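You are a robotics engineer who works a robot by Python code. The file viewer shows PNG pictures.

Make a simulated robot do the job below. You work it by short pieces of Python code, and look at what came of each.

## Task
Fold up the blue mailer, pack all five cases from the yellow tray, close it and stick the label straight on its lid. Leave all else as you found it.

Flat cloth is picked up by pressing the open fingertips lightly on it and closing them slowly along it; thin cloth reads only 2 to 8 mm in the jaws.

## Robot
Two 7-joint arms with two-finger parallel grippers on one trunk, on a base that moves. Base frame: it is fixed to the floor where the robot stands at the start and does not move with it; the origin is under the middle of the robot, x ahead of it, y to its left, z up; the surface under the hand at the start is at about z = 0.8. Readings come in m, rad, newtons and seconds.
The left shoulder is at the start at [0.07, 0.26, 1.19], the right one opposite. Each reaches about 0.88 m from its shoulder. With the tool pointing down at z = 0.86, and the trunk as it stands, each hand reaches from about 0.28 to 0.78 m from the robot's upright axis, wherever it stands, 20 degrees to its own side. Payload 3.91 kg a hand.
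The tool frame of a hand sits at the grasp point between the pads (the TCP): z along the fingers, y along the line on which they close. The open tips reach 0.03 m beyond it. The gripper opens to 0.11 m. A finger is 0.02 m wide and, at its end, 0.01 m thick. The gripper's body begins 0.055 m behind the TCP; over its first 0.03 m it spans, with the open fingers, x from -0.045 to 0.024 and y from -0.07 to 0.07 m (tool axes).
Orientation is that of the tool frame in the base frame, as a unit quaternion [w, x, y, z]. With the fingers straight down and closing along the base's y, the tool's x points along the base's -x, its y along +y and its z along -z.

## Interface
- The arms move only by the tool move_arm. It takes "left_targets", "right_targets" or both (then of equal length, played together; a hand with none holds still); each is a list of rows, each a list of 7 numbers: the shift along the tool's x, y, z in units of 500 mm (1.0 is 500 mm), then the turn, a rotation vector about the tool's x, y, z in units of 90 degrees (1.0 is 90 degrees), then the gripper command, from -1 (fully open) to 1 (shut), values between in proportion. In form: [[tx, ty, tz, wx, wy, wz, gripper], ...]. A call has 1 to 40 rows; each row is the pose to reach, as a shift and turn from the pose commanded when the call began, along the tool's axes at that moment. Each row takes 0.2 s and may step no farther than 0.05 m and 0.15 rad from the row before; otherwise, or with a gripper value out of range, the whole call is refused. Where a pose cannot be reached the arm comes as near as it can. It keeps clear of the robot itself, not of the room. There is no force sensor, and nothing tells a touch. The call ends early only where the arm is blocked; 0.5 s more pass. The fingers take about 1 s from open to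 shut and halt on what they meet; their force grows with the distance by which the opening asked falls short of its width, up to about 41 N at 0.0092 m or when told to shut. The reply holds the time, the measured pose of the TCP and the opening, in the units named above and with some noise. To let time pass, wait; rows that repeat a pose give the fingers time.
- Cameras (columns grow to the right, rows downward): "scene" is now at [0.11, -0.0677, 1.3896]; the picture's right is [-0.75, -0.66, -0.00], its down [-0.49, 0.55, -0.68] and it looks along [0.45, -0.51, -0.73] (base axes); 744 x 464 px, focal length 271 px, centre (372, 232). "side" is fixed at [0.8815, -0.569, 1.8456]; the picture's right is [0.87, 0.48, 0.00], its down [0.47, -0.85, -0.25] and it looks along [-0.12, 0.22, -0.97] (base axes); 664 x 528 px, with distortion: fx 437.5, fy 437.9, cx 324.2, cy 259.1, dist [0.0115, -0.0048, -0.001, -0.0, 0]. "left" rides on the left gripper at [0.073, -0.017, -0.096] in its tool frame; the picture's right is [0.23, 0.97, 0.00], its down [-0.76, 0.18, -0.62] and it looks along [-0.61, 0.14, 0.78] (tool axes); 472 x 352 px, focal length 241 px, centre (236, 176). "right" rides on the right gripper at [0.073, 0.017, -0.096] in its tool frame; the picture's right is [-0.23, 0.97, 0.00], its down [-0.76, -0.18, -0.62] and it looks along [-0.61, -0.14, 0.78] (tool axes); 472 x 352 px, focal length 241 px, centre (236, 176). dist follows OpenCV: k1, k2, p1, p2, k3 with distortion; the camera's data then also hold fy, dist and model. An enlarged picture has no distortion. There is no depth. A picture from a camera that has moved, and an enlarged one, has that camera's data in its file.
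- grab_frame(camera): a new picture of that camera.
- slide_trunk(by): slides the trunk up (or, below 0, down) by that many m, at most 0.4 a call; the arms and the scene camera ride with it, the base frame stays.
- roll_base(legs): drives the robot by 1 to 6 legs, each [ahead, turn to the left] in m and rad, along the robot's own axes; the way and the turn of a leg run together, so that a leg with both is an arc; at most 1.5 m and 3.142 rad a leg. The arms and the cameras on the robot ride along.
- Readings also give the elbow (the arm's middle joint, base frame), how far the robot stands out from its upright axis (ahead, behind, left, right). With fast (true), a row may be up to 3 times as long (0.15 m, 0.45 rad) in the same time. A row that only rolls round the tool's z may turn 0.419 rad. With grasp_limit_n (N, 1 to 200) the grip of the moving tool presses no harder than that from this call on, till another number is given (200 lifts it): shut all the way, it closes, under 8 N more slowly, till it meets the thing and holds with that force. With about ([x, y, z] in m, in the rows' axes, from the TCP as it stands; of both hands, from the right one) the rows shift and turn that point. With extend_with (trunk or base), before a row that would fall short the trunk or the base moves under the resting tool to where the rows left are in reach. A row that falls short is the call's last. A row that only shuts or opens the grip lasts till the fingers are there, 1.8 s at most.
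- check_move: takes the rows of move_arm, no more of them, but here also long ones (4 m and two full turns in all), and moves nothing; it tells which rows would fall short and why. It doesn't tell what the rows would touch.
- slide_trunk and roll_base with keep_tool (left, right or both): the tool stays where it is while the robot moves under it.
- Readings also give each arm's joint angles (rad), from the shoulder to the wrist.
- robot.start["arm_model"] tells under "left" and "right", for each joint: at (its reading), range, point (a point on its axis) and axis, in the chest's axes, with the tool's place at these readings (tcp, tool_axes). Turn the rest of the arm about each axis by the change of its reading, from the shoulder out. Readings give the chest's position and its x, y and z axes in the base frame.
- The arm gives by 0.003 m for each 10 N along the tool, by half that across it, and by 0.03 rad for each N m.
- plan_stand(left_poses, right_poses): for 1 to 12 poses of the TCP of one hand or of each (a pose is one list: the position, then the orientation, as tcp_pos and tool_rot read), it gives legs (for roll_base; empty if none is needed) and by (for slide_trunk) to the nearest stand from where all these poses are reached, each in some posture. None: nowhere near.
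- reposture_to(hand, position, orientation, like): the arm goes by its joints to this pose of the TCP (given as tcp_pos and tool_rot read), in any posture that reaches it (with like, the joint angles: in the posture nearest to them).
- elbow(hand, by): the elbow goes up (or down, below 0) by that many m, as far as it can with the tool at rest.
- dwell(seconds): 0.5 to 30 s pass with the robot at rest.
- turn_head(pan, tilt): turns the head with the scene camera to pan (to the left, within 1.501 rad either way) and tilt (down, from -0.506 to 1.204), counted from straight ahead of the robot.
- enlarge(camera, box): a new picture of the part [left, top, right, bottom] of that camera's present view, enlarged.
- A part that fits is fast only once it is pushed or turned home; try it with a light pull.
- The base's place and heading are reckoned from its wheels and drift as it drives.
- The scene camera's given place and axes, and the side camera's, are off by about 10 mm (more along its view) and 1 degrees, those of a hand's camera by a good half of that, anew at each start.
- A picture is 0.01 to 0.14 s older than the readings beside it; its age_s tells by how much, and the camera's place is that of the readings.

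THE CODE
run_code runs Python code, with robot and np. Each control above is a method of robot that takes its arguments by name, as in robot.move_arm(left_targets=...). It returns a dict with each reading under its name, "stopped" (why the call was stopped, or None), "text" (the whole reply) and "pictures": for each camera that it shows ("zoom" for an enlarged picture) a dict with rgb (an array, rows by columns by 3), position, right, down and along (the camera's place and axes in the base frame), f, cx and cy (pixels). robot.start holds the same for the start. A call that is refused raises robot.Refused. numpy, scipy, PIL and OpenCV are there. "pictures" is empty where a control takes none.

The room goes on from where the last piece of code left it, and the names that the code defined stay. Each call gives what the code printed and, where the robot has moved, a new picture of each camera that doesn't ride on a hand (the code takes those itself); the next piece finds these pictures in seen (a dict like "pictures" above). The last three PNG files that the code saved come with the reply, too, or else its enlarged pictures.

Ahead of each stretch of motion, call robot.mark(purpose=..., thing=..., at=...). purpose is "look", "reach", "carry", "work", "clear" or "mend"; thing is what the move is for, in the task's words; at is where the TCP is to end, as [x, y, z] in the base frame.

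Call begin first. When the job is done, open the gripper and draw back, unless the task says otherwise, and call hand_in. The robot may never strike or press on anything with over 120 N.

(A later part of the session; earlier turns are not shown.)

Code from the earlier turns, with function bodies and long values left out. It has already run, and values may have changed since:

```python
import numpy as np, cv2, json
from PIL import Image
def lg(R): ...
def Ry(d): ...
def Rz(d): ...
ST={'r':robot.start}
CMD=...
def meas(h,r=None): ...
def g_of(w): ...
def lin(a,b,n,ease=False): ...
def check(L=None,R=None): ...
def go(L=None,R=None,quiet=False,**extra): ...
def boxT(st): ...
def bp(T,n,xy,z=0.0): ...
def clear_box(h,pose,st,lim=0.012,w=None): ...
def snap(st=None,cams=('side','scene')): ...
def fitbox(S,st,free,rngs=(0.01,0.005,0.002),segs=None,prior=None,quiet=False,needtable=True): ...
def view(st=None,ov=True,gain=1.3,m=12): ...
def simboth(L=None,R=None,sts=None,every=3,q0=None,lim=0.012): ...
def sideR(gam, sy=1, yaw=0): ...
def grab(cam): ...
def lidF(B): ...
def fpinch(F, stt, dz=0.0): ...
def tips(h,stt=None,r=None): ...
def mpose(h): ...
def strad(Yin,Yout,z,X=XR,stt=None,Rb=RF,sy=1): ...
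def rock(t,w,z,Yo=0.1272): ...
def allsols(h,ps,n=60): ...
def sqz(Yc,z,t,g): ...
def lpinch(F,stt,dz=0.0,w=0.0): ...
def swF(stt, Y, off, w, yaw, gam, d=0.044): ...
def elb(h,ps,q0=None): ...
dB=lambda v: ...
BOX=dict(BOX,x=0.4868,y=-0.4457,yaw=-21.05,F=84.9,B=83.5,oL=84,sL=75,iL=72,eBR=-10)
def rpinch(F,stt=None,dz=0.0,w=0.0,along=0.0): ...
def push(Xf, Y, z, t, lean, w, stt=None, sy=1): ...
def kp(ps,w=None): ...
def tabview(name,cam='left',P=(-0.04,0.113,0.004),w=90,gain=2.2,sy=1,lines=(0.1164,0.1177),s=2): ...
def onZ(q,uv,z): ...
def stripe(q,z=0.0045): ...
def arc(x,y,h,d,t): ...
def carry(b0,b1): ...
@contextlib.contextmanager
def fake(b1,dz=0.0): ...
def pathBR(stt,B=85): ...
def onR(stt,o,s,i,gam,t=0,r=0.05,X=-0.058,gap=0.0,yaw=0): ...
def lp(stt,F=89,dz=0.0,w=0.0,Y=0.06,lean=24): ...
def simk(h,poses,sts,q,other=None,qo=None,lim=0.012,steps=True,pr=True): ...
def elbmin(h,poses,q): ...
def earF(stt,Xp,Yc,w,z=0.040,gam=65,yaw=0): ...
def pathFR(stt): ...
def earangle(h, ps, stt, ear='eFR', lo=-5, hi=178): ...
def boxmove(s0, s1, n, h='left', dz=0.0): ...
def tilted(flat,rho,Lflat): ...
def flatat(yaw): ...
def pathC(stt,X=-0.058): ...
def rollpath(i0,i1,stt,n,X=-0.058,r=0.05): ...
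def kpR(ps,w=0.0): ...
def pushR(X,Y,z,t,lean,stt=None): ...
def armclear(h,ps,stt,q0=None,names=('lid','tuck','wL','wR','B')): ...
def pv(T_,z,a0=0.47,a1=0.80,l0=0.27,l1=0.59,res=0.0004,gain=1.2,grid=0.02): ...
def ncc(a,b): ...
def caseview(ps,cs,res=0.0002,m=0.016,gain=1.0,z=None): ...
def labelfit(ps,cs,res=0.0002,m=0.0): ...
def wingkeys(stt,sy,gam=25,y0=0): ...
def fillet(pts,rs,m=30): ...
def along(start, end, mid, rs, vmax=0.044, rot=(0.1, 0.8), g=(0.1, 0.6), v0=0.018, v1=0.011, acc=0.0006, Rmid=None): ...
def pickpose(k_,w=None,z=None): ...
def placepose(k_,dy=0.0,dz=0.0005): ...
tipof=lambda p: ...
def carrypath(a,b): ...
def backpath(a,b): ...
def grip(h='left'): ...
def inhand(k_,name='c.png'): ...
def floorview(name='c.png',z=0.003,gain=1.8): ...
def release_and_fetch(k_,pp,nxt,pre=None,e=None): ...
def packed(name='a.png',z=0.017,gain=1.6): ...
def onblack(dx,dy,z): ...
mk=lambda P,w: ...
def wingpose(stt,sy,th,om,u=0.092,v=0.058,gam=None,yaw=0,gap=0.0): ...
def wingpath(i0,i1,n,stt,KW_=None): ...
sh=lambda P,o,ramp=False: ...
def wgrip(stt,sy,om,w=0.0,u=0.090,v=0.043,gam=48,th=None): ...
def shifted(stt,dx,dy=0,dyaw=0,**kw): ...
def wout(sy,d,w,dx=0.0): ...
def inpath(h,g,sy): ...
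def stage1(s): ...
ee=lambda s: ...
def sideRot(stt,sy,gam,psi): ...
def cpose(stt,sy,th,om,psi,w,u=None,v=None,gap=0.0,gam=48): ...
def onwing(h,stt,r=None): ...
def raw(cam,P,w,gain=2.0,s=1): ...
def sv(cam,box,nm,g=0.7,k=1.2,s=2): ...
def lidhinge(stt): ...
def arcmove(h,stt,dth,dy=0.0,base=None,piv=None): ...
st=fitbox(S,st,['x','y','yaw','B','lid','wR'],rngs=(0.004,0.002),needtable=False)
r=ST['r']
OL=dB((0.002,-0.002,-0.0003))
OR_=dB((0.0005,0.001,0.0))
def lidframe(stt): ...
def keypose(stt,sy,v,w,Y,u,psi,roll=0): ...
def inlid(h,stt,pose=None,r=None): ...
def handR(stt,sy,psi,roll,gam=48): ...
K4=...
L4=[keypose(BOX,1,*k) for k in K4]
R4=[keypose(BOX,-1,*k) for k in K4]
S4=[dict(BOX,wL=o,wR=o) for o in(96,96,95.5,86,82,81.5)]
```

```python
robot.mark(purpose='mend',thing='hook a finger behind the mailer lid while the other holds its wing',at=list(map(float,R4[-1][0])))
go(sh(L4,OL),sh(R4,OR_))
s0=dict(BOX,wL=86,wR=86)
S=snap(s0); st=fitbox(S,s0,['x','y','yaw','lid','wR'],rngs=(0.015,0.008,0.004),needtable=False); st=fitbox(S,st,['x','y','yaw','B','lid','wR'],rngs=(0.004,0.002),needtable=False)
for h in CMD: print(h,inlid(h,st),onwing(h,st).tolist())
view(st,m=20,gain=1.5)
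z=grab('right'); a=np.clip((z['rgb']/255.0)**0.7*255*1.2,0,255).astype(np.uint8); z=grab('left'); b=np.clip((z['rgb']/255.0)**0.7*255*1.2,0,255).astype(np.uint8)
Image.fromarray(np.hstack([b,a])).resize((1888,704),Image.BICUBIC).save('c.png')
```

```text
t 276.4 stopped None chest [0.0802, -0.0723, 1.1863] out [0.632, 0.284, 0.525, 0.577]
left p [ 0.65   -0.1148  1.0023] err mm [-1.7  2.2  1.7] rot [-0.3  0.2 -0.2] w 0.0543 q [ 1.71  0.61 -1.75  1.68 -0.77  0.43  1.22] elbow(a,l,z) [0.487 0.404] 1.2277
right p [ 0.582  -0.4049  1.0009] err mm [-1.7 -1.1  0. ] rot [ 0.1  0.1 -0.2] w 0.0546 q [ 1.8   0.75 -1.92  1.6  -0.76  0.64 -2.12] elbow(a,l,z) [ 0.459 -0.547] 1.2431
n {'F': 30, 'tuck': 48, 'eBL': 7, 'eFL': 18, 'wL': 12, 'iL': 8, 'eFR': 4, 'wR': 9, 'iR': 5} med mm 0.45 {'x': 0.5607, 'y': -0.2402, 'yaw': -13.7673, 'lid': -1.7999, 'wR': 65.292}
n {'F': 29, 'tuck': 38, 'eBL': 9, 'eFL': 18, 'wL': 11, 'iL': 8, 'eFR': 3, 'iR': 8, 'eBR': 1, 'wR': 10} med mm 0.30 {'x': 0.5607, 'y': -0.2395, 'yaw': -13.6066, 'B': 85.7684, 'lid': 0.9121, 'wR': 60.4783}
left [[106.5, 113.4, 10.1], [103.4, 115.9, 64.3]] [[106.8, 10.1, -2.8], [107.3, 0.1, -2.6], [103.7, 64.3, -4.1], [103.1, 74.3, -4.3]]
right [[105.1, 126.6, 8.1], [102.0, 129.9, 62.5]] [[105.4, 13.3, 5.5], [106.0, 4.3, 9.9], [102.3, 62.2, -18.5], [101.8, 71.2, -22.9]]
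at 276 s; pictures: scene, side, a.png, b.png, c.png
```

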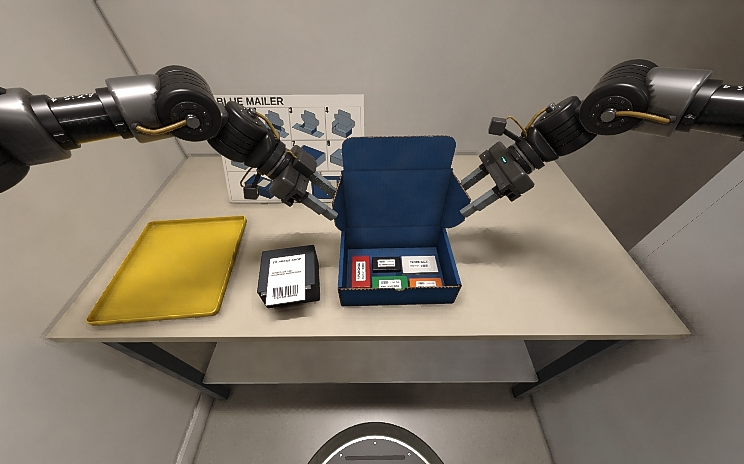

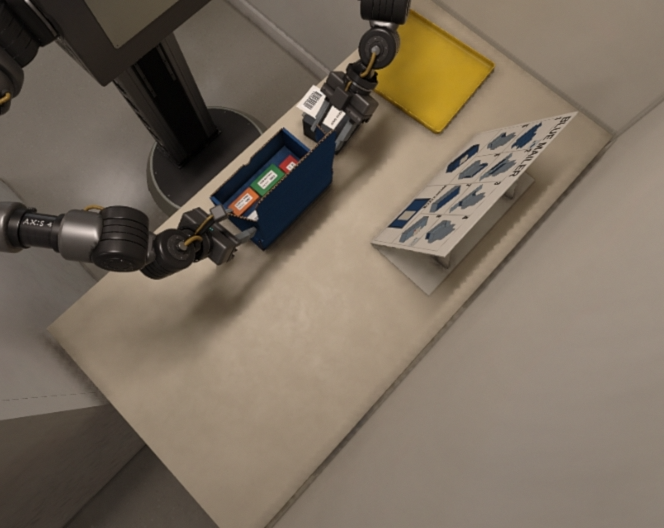

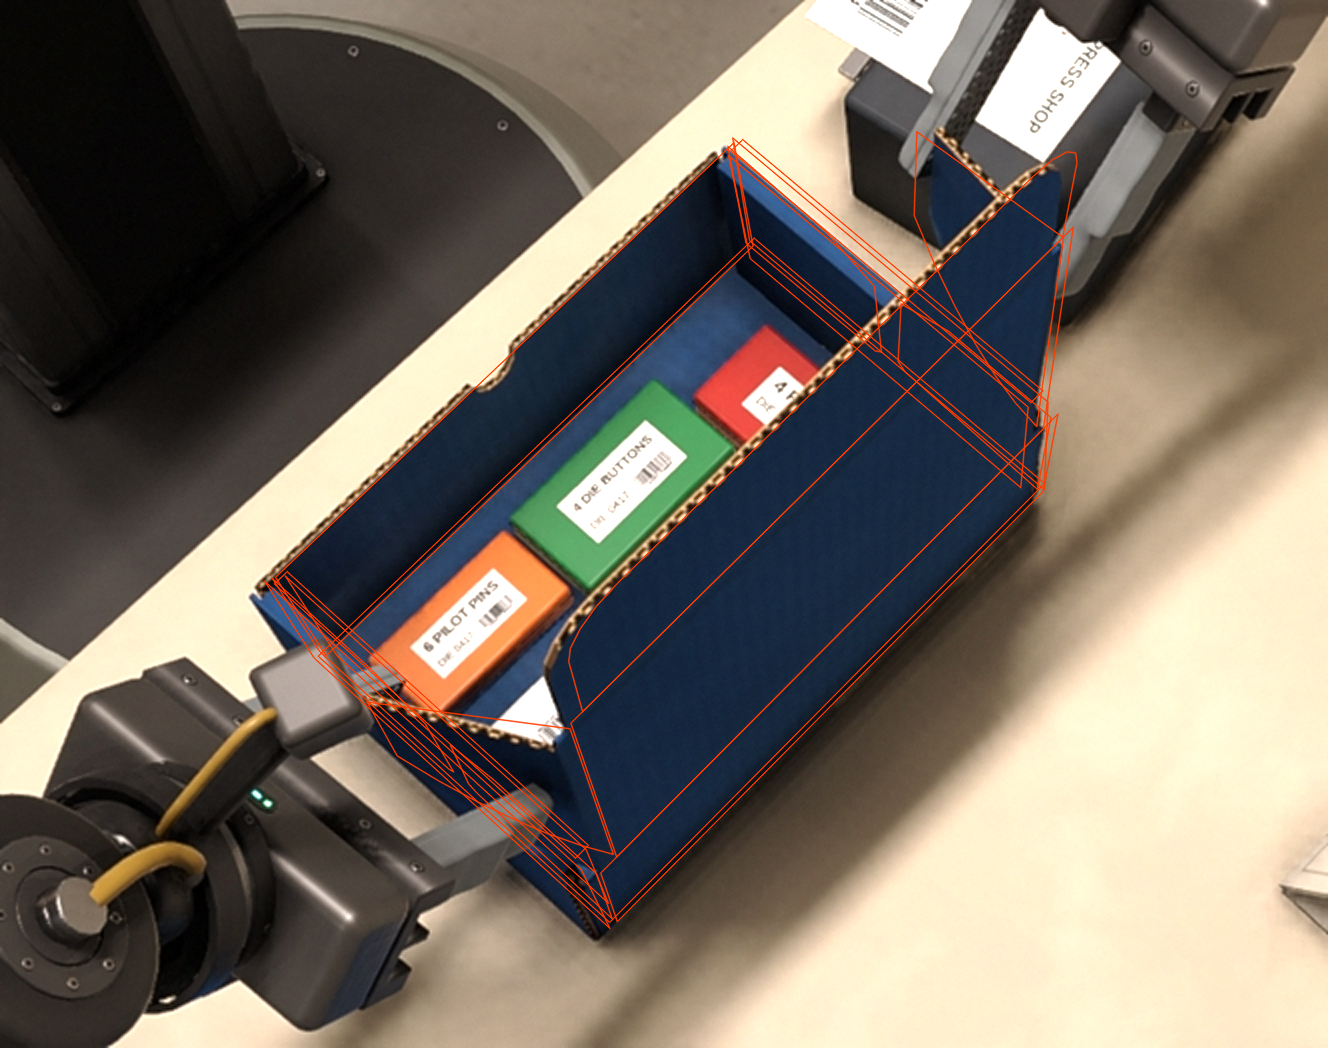

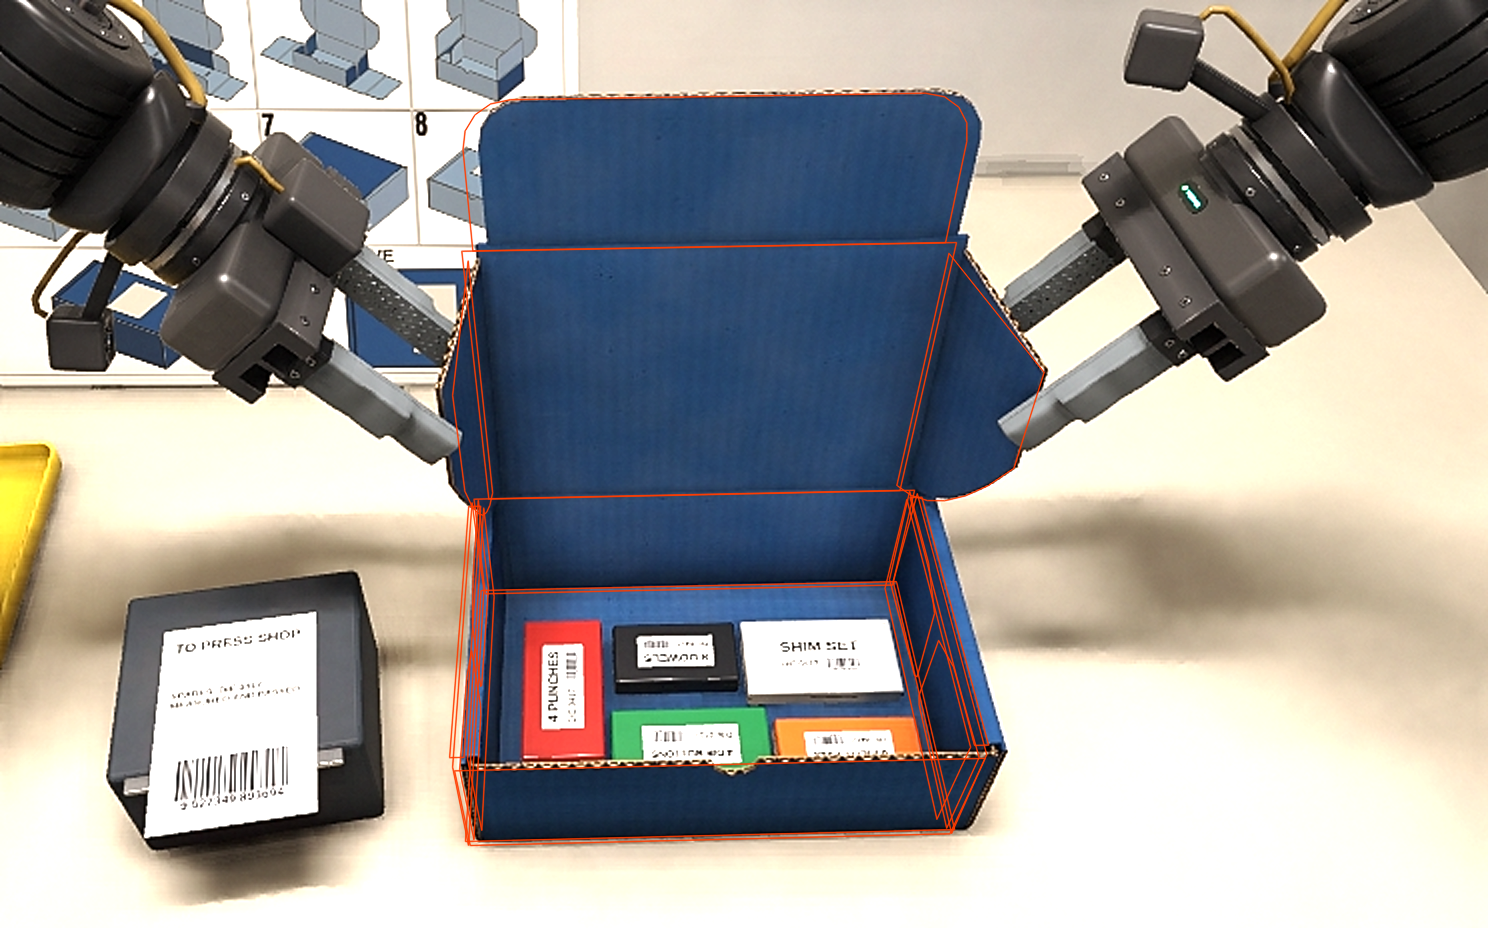

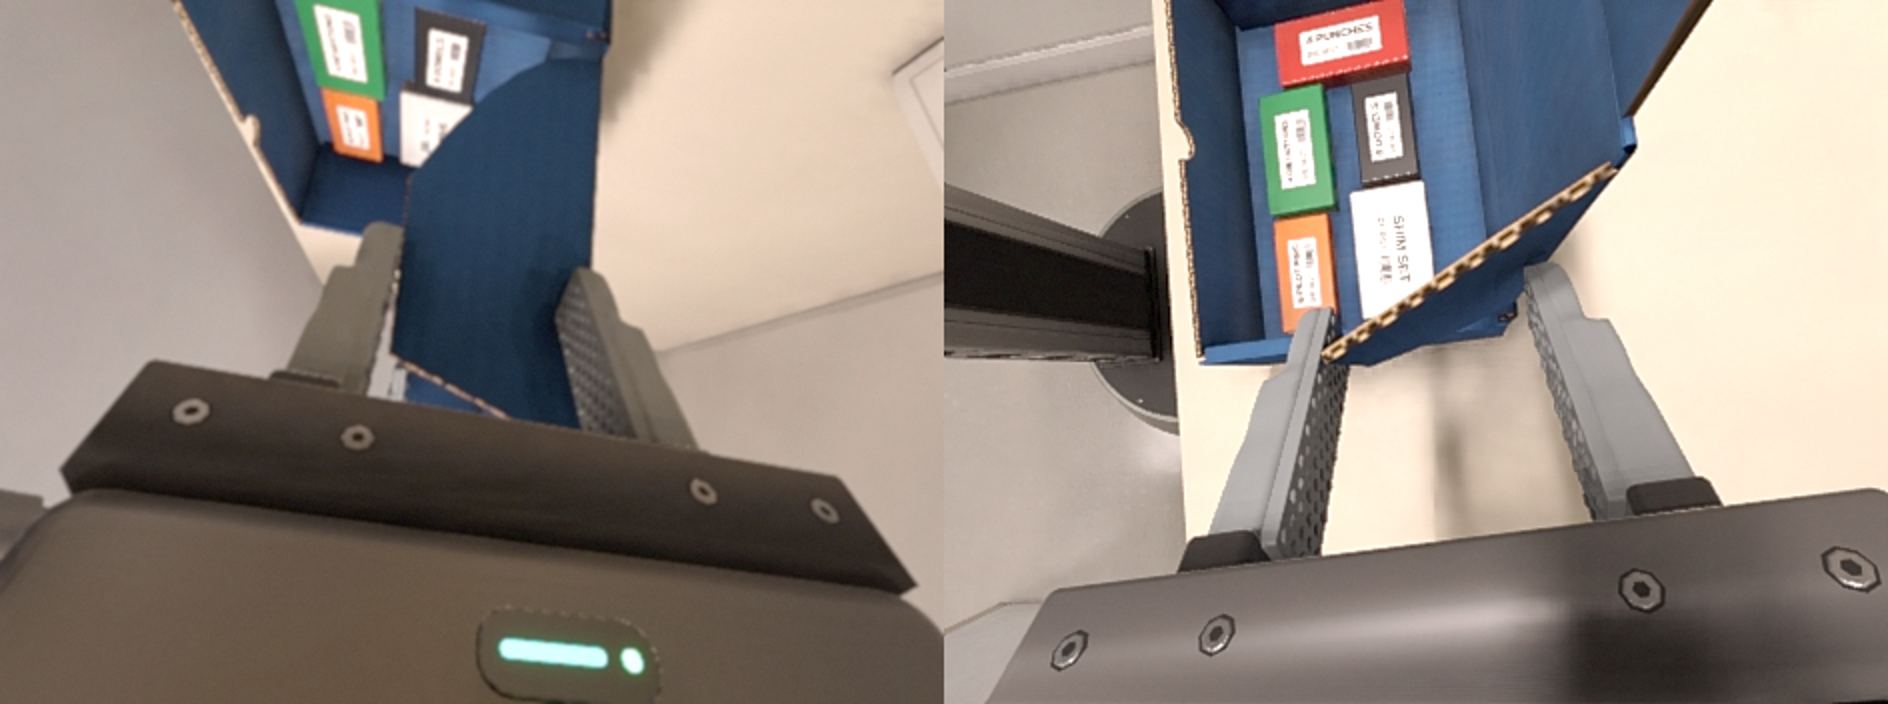

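```python
s0=dict(BOX,B=87,lid=0,wL=70,wR=66)
st=fitbox(S,s0,['x','y','yaw','B','lid','wL','wR'],rngs=(0.006,0.003,0.002),needtable=False)
st=fitbox(S,st,['x','y','yaw','B','lid','tuck','wL','wR','F'],rngs=(0.003,0.002),needtable=False)
for h in CMD: print(h,inlid(h,st),onwing(h,st).tolist())
view(st,m=20,gain=1.5)
```

```text
n {'F': 38, 'tuck': 59, 'eFL': 4, 'wL': 23, 'eBR': 1, 'eFR': 1, 'iL': 1, 'wR': 16, 'iR': 4} med mm 0.27 {'x': 0.5591, 'y': -0.2462, 'yaw': -13.6119, 'B': 83.3302, 'lid': 4.1656, 'wL': 76.2178, 'wR': 67.1798}
n {'F': 37, 'tuck': 62, 'eFL': 4, 'wL': 24, 'eFR': 1, 'iL': 1, 'wR': 16, 'iR': 4} med mm 0.23 {'x': 0.5597, 'y': -0.2466, 'yaw': -13.5515, 'B': 84.8196, 'lid': 1.8555, 'tuck': 0.0701, 'wL': 76.0863, 'wR': 67.6131, 'F': 88.54}
left [[106.5, 120.5, 12.0], [103.4, 123.0, 66.2]] [[106.8, 13.2, 1.9], [107.3, 3.4, 3.8], [103.7, 66.4, -8.7], [103.1, 76.2, -10.6]]
right [[105.1, 119.6, 10.2], [102.0, 122.8, 64.7]] [[105.4, 11.6, -0.2], [105.9, 2.2, 3.0], [102.3, 63.1, -18.0], [101.8, 72.6, -21.3]]
at 276 s; pictures: a.png, b.png
```

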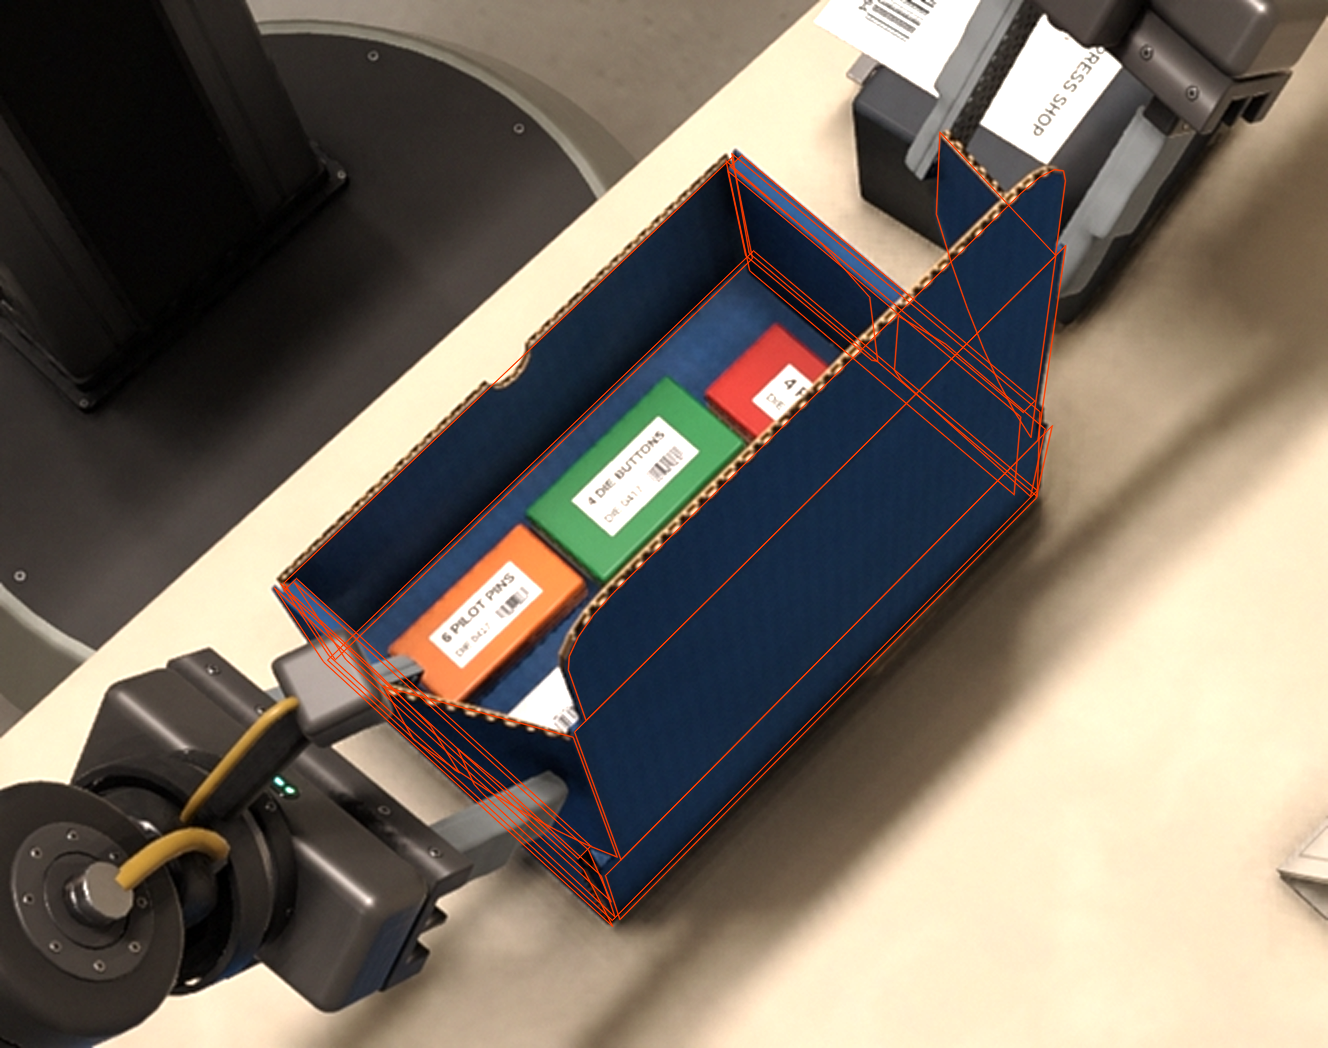

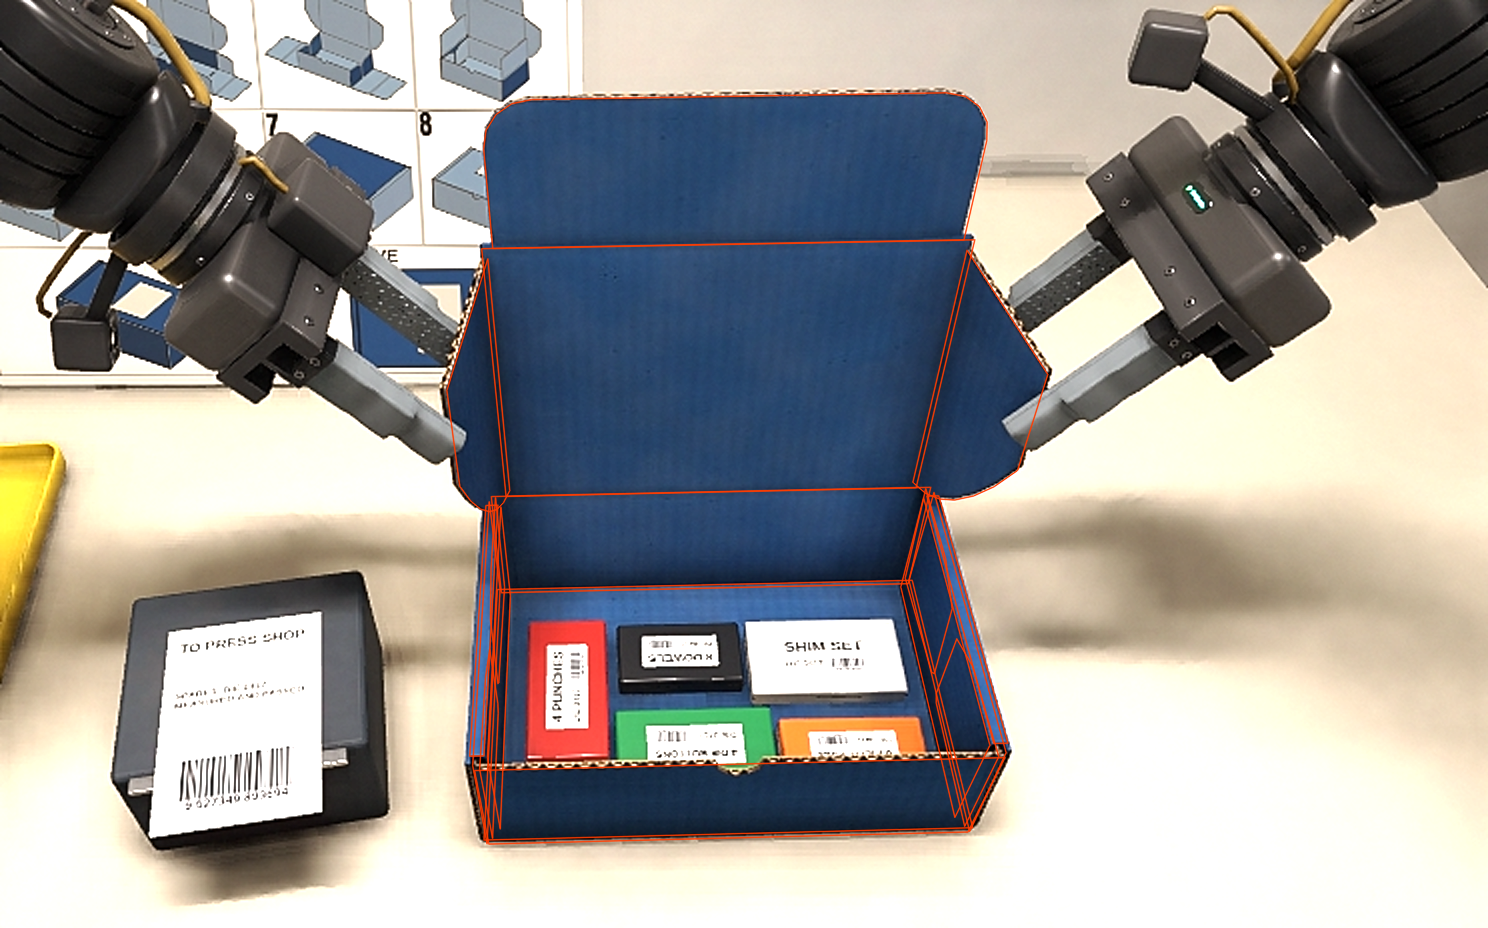

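```python
BOX.update(st); SR=dict(BOX,B=86,lid=3.0)
for h in CMD: print(h,inlid(h,SR))
K5=np.array([[0.010,0.056,0.1235,0.105,1],[0.015,0.056,0.130,0.104,8],[0.019,0.055,0.136,0.103,16],[0.022,0.053,0.141,0.102,23],[0.023,0.050,0.144,0.101,28]])
L5=[keypose(SR,1,*k) for k in K5]; R5=[keypose(SR,-1,*k) for k in K5]
S5=[dict(SR,wL=o,wR=o) for o in(55,48,45,45,45)]
q5=simboth(L5,R5,S5,every=1,lim=0.02)
for p in R5: print(inlid('right',SR,p))
```

```text
left [[106.8, 120.5, 6.1], [105.9, 123.0, 60.3]]
right [[105.3, 119.6, 4.4], [104.4, 122.8, 58.9]]
0  hh 0.245  l q[ 1.7  0.6 -1.7  1.7 -0.8  0.4  1.3] {'f+:lid': 8.9, 'f+:wL': 0.5, 'f-:wL': 9.2} r q[ 1.8  0.8 -1.9  1.7 -0.7  0.5 -2. ] {'f+:lid': 8.9, 'f+:wR': 0.5, 'f-:wR': 9.2}
1  hh 0.242  l q[ 1.7  0.7 -1.7  1.8 -0.8  0.2  1.4] {'f+:lid': 17.0, 'f+:wL': 0.3} r q[ 1.8  0.9 -1.9  1.8 -0.7  0.4 -1.9] WALL -0.656 {'f+:lid': 17.0, 'f+:wR': 0.3}
2  hh 0.236  l q[ 1.7  0.7 -1.7  1.9 -0.8  0.1  1.6] {'f+:wL': 0.6} r q[ 1.8  0.9 -1.8  1.9 -0.7  0.3 -1.8] WALL -0.668 {'f+:wR': 0.6}
3  hh 0.233  l q[ 1.7  0.7 -1.7  2.  -0.8 -0.1  1.7] {'f+:wL': 2.0} r q[ 1.8  0.9 -1.8  2.  -0.7  0.2 -1.6] WALL -0.675 {'f+:wR': 2.0}
4  hh 0.232  l q[ 1.7  0.7 -1.7  2.  -0.8 -0.1  1.8] {'f+:wL': 3.4} r q[ 1.8  0.9 -1.8  2.  -0.7  0.1 -1.6] WALL -0.677 {'f+:wR': 3.4}
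[[105.0, 123.5, 10.0], [104.0, 122.5, 66.0]]
[[104.0, 130.0, 15.0], [103.0, 122.2, 70.4]]
[[103.0, 136.0, 19.0], [102.1, 120.8, 71.9]]
[[102.0, 141.0, 22.0], [101.1, 120.3, 70.8]]
[[101.0, 144.0, 23.0], [100.2, 120.5, 67.1]]
at 276 s; pictures: none, as the robot has not moved
```

```python
robot.mark(purpose='mend',thing='set the finger pads on the wings of the mailer lid',at=list(map(float,R5[-1][0])))
go(sh(L5,OL),sh(R5,OR_))
s0=dict(SR,wL=48,wR=48)
S=snap(s0); st=fitbox(S,s0,['lid','wL','wR'],rngs=(0.015,0.008,0.004),needtable=False); st=fitbox(S,st,['x','y','yaw','B','lid','wL','wR'],rngs=(0.004,0.002),needtable=False)
for h in CMD: print(h,inlid(h,st),onwing(h,st).tolist())
view(st,m=20,gain=1.5)
def hands(nm='c.png'):
    o=[np.clip((grab(h)['rgb']/255.0)**0.7*255*1.2,0,255).astype(np.uint8) for h in('left','right')]
    Image.fromarray(np.hstack(o)).resize((1888,704),Image.BICUBIC).save(nm)
hands()
```

```text
t 277.9 stopped None chest [0.0811, -0.0718, 1.192] out [0.584, 0.284, 0.552, 0.623]
left p [ 0.6256 -0.1028  0.9984] err mm [-2.1  1.2  1.8] rot [-0.3 -0.   0.2] w 0.0499 q [ 1.66  0.71 -1.68  2.05 -0.78 -0.16  1.79] elbow(a,l,z) [0.469 0.437] 1.2152
right p [ 0.554  -0.4072  0.9968] err mm [ 0.4 -2.1 -0.1] rot [0.4 0.  0. ] w 0.0505 q [ 1.74  0.95 -1.81  2.01 -0.7   0.06 -1.57] elbow(a,l,z) [ 0.414 -0.597] 1.225
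n {'F': 38, 'tuck': 61, 'eFL': 4, 'wL': 17, 'eFR': 1, 'wR': 17, 'iL': 4, 'iR': 2} med mm 0.25 {'lid': 1.4776, 'wL': 50.2196, 'wR': 50.341}
n {'F': 43, 'tuck': 61, 'eFL': 4, 'wL': 18, 'eFR': 1, 'wR': 16, 'iL': 4, 'iR': 3} med mm 0.23 {'x': 0.5596, 'y': -0.2465, 'yaw': -13.5438, 'B': 85.1506, 'lid': 2.6038, 'wL': 50.4936, 'wR': 50.185}
left [[102.1, 142.6, 26.6], [100.4, 119.1, 70.6]] [[102.4, 38.7, 3.6], [102.7, 34.9, 12.9], [100.7, 57.7, -42.5], [100.4, 61.5, -51.7]]
right [[100.5, 145.0, 24.7], [99.0, 121.3, 69.2]] [[100.8, 38.8, 6.5], [101.1, 35.0, 15.8], [99.3, 57.9, -40.2], [99.0, 61.6, -49.5]]
at 278 s; pictures: scene, side, a.png, b.png, c.png
```

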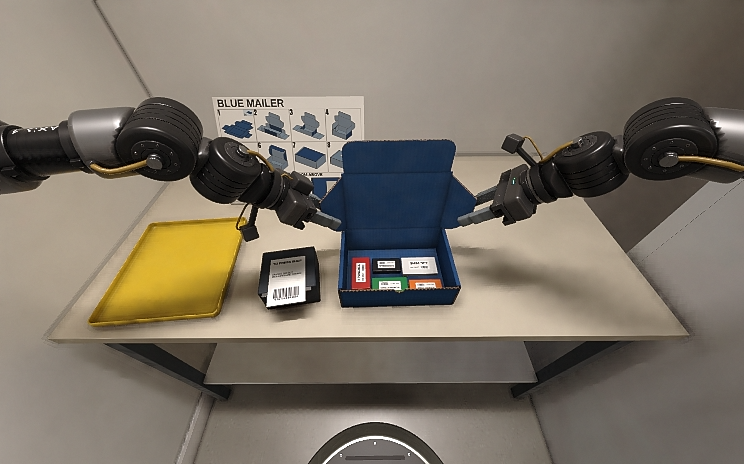

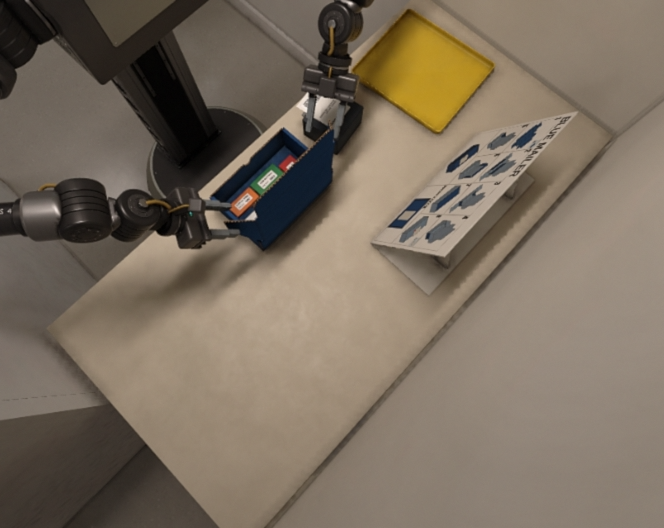

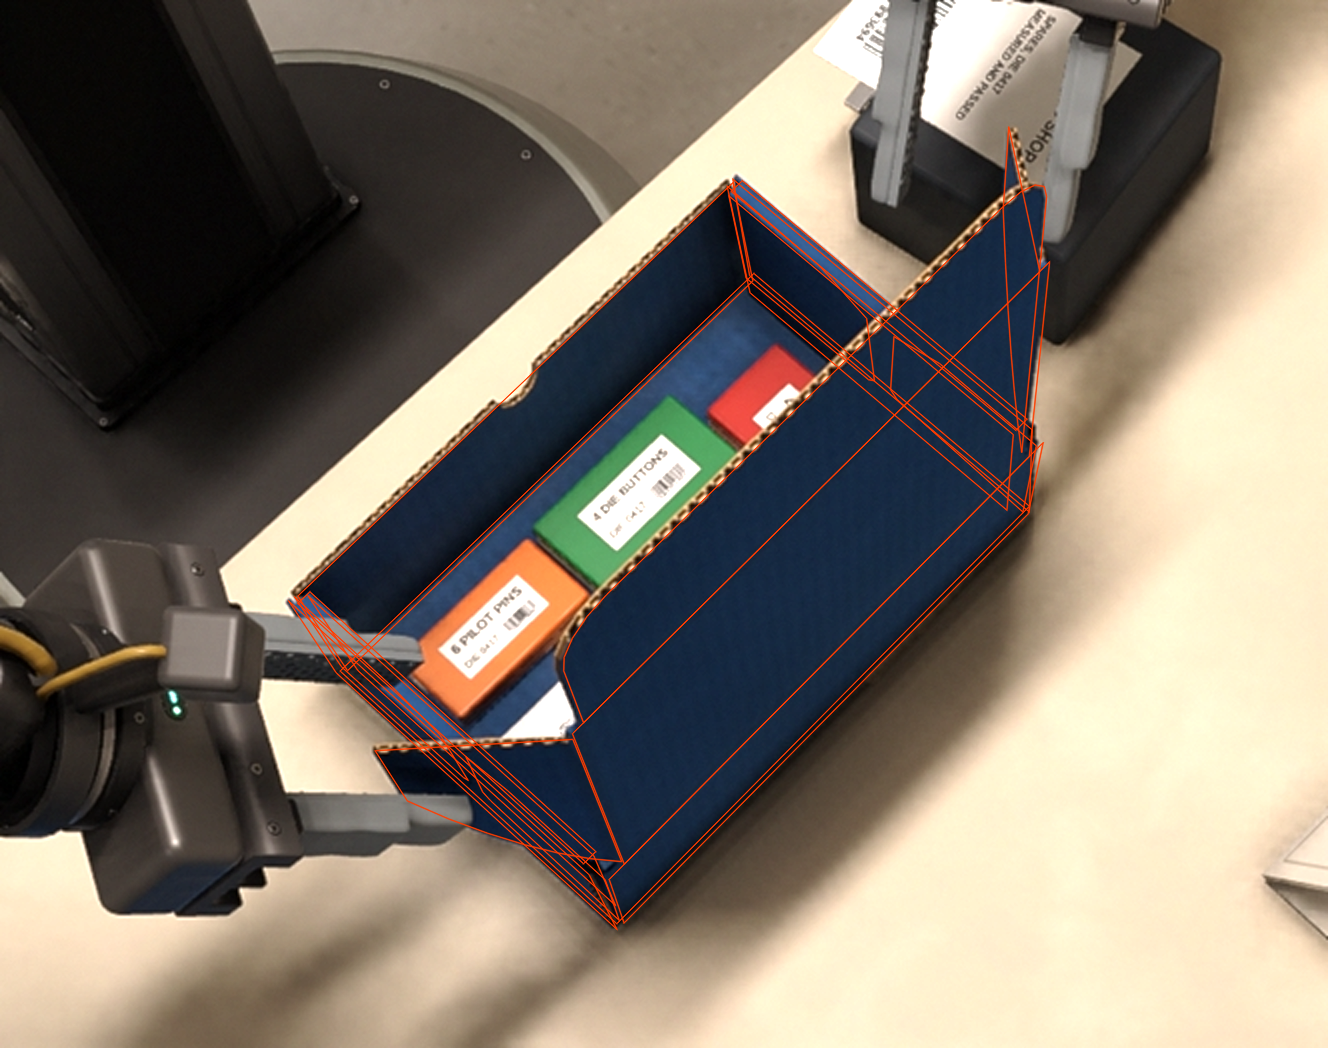

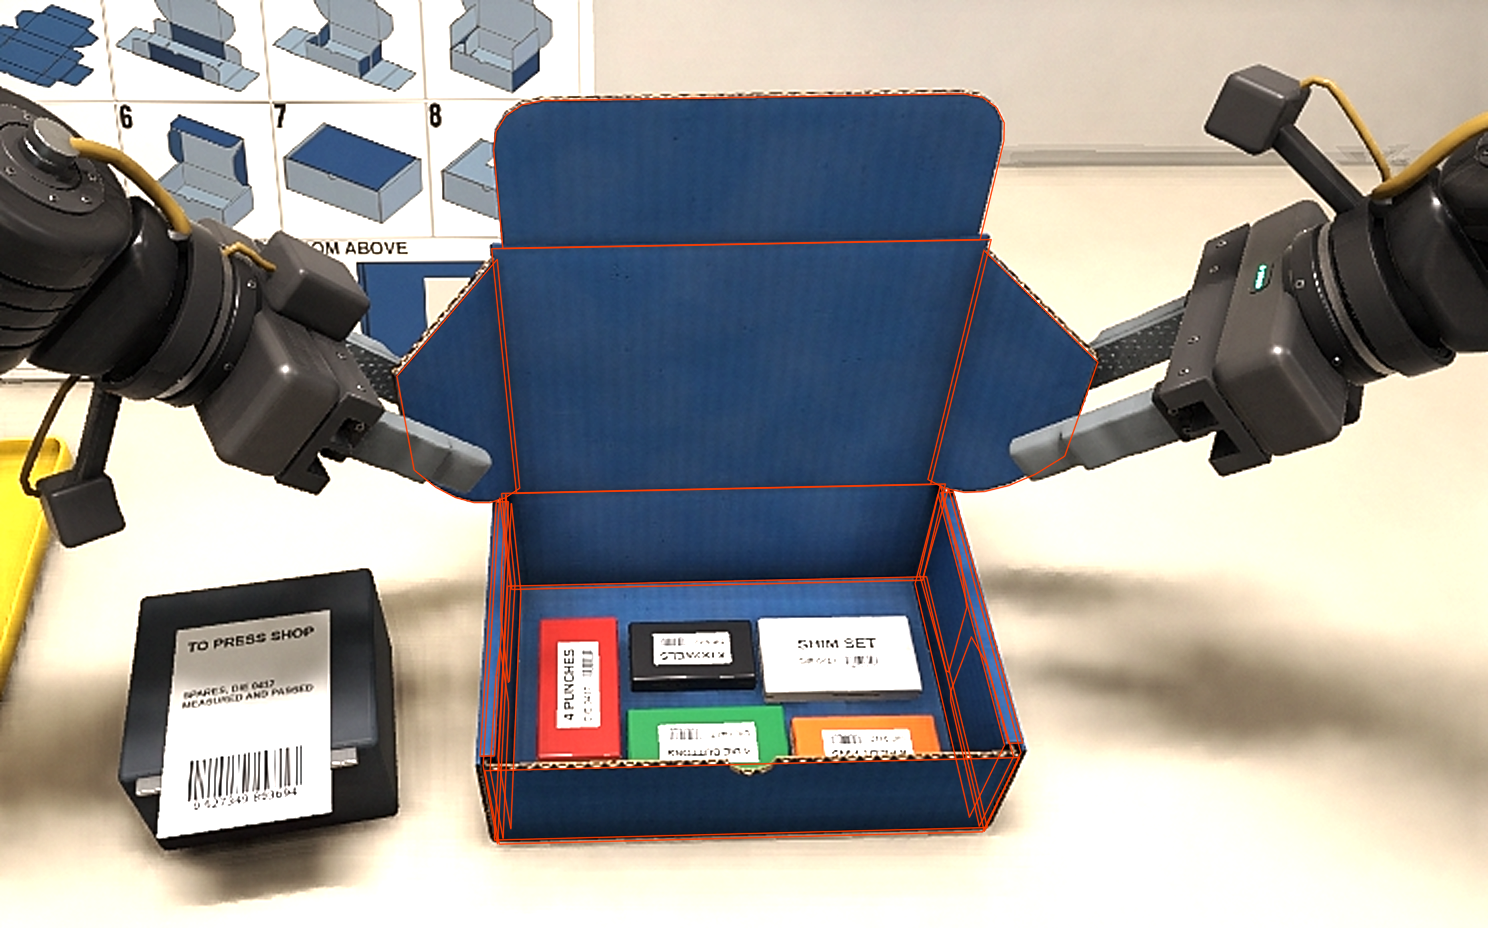

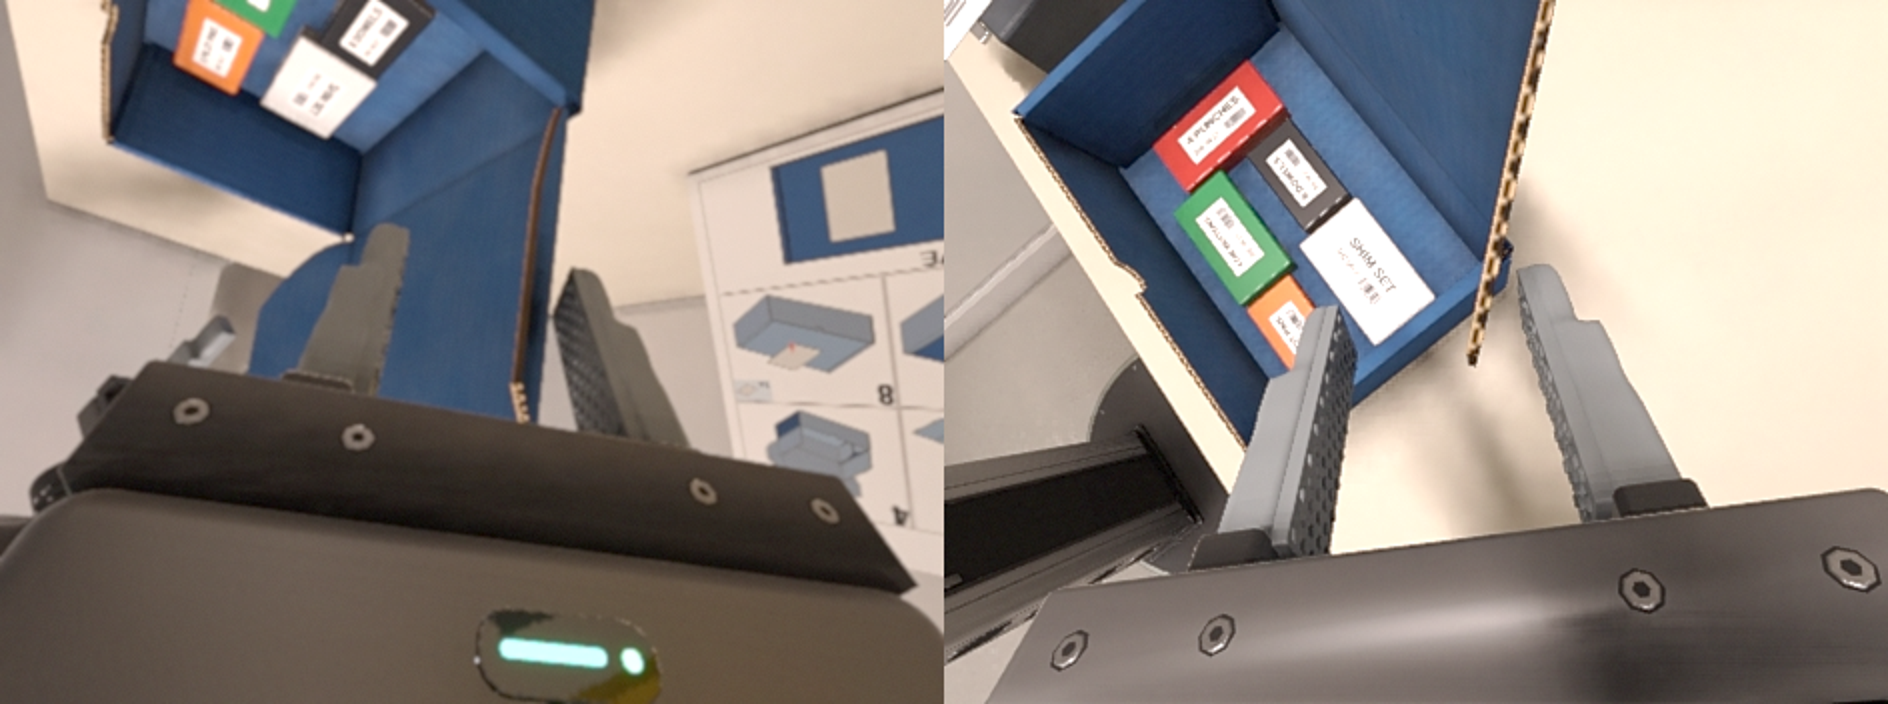

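```python
BOX.update(st); BA=dict(BOX)
OL=dB((0.002,-0.001,-0.001)); OR_=dB((0.0005,0.0013,0.0))
def seqR(g,u0,v0,lam=45,omf=95):
    out=[];sts=[]
    a=wgrip(BA,-1,50,0.03,u0,v0,g); 
    for p in lin(CMD['right'],a,4): out.append(p); sts.append(BA)
    for om in np.linspace(50,omf,7)[1:]:
        s=dict(BA,wL=om,wR=om); out.append(wgrip(s,-1,om,0,u0,v0,g)); sts.append(s)
    for f in np.linspace(0,1,8)[1:]:
        Bv=BA['B']+(88-BA['B'])*min(1,3*f); tot=BA['B']+BA['lid']+(180-lam-BA['B']-BA['lid'])*f
        s=dict(BA,wL=omf,wR=omf,B=Bv,lid=tot-Bv); out.append(wgrip(s,-1,omf,0,u0,v0,g)); sts.append(s)
    e=out[-1]; out+=lin(e,[e[0]-e[1][:,2]*0.045,e[1],g_of(0.016)],2); sts+=[sts[-1]]*2
    return out,sts
for g,u0,v0 in((42,0.094,0.044),(52,0.086,0.046)):
    P,Sx=seqR(g,u0,v0); print('gam',g)
    simboth(None,P,Sx,every=3,lim=0.02)
    print('tuck',[ (t,{k:v for k,v in clear_box('right',P[-3],dict(Sx[-1],tuck=t),0.02).items() if 'tuck' in k}) for t in(0,30,60,80,95,108)])
    print(check(None,P) if False else '')
```

```text
gam 42
0  hh 0.229  r q[ 1.7  1.  -1.8  2.  -0.7 -0.  -1.5] WALL -0.679 {'f+:wR': 7.0}
3  hh 0.235  r q[ 1.7  0.9 -1.8  2.1 -0.7 -0.3 -1.2] WALL -0.678 {'f+:wR': 13.6, 'f-:wR': 13.3}
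6  hh 0.215  r q[ 1.8  0.7 -1.9  2.3 -1.  -0.7 -0.4] {'f+:wR': -1.5, 'f-:wR': -1.5}
9  hh 0.169  r q[ 2.   0.2 -2.1  2.3 -1.4 -0.7  0.6] {'f+:wR': -1.5, 'f-:wR': -1.5}
11 IK! hh 0.174  r q[ 2.  -0.1 -2.5  2.4 -1.4 -0.9  1.2] {'f+:wR': -1.5, 'f-:wR': -1.5}
12 IK! hh 0.178  r q[ 2.  -0.1 -2.5  2.3 -1.4 -0.9  1.1] {'f+:wR': -1.5, 'f-:wR': -1.5}
13 IK! hh 0.182  r q[ 1.9  0.  -2.5  2.3 -1.4 -1.1  1. ] {'f+:wR': -1.5, 'f-:wR': -1.5}
14 IK! hh 0.187  r q[ 0.6  0.5 -0.9  2.4 -1.4 -1.9 -0.7] ARMLOW 0.840 {'f+:wR': -1.5, 'f-:wR': -1.5}
15 IK! hh 0.194  r q[ 0.7  0.5 -1.1  2.4 -1.4 -1.9 -0.6] {'f+:wR': -1.5, 'f-:wR': -1.5, 'body:F': 13.7, 'body:eFR': 17.0, 'body:oR': 16.8}
16 IK! hh 0.202  r q[ 0.8  0.6 -1.2  2.4 -1.4 -1.9 -0.4] {'f+:F': 17.7, 'f+:eFR': 19.7, 'f+:wR': -1.5, 'f+:oR': 17.9, 'f+:sR': 18.0, 'f+:iR': 19.3, 'f-:F': 18.5, 'f-:wR': -1.5, 'body:F': 10.9, 'body:eFR': 14.9, 'body:oR': 15.3, 'body:sR': 19.7, 'body:iR': 19.5}
17 IK! hh 0.214  r q[ 0.7  0.6 -1.1  2.5 -1.4 -1.9 -0.6] {'f+:wR': 2.5, 'f+:sR': 19.4, 'f-:wR': 2.5}
18 IK! hh 0.224  r q[ 0.7  0.6 -1.1  2.5 -1.4 -1.9 -0.6] {'f+:wR': 7.4, 'f+:sR': 19.4, 'f-:wR': 7.4}
tuck [(0, {}), (30, {}), (60, {}), (80, {'body:tuck': 14.8}), (95, {'f+:tuck': 18.5, 'f-:tuck': 13.8}), (108, {'f+:tuck': 11.3, 'f-:tuck': 4.9})]

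gam 52
0  hh 0.229  r q[ 1.7  0.9 -1.8  2.  -0.7 -0.  -1.5] WALL -0.672 {'f+:wR': 7.1}
3  hh 0.235  r q[ 1.8  0.8 -1.8  2.1 -0.9 -0.2 -1.1] WALL -0.651 {'f+:wR': 13.6, 'f-:wR': 13.3}
6  hh 0.210  r q[ 1.8  0.6 -1.9  2.2 -1.1 -0.5 -0.4] {'f+:wR': -1.5, 'f-:wR': -1.5}
9  hh 0.169  r q[ 1.9  0.3 -2.   2.2 -1.4 -0.5  0.3] {'f+:wR': -1.5, 'f-:wR': -1.5}
12 IK! hh 0.176  r q[ 2.  -0.1 -2.4  2.4 -1.4 -0.9  1.1] {'f+:wR': -1.5, 'f-:wR': -1.5}
13 IK! hh 0.179  r q[ 2.  -0.1 -2.4  2.3 -1.4 -0.9  1.1] {'f+:wR': -1.5, 'f-:wR': -1.5}
14 IK! hh 0.183  r q[ 1.9  0.1 -2.4  2.3 -1.4 -1.2  0.9] {'f+:wR': -1.5, 'f-:wR': -1.5}
15 IK! hh 0.189  r q[ 0.6  0.5 -0.9  2.4 -1.3 -1.8 -0.8] {'f+:wR': -1.5, 'f-:wR': -1.5}
16 IK! hh 0.196  r q[ 0.8  0.6 -1.3  2.3 -1.3 -1.9 -0.5] {'f+:wR': -1.5, 'f+:oR': 18.3, 'f+:sR': 16.2, 'f+:iR': 17.7, 'f-:wR': -1.5, 'f-:sR': 19.3, 'f-:iR': 20.0, 'body:F': 13.3, 'body:eFR': 17.0, 'body:oR': 17.4}
17 IK! hh 0.207  r q[ 0.7  0.6 -1.1  2.4 -1.3 -1.9 -0.6] {'f+:wR': 2.5, 'f+:sR': 18.7, 'f-:wR': 2.5}
18 IK! hh 0.220  r q[ 0.6  0.5 -1.   2.5 -1.3 -1.9 -0.7] ARMLOW 0.836 {'f+:wR': 6.5, 'f-:wR': 6.5}
tuck [(0, {}), (30, {}), (60, {}), (80, {'f-:tuck': 17.0, 'body:tuck': 3.9}), (95, {'f+:tuck': 15.0, 'f-:tuck': 8.3, 'body:tuck': 12.1}), (108, {'f+:tuck': 10.2, 'f-:tuck': 3.2})]

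at 278 s; pictures: none, as the robot has not moved
```

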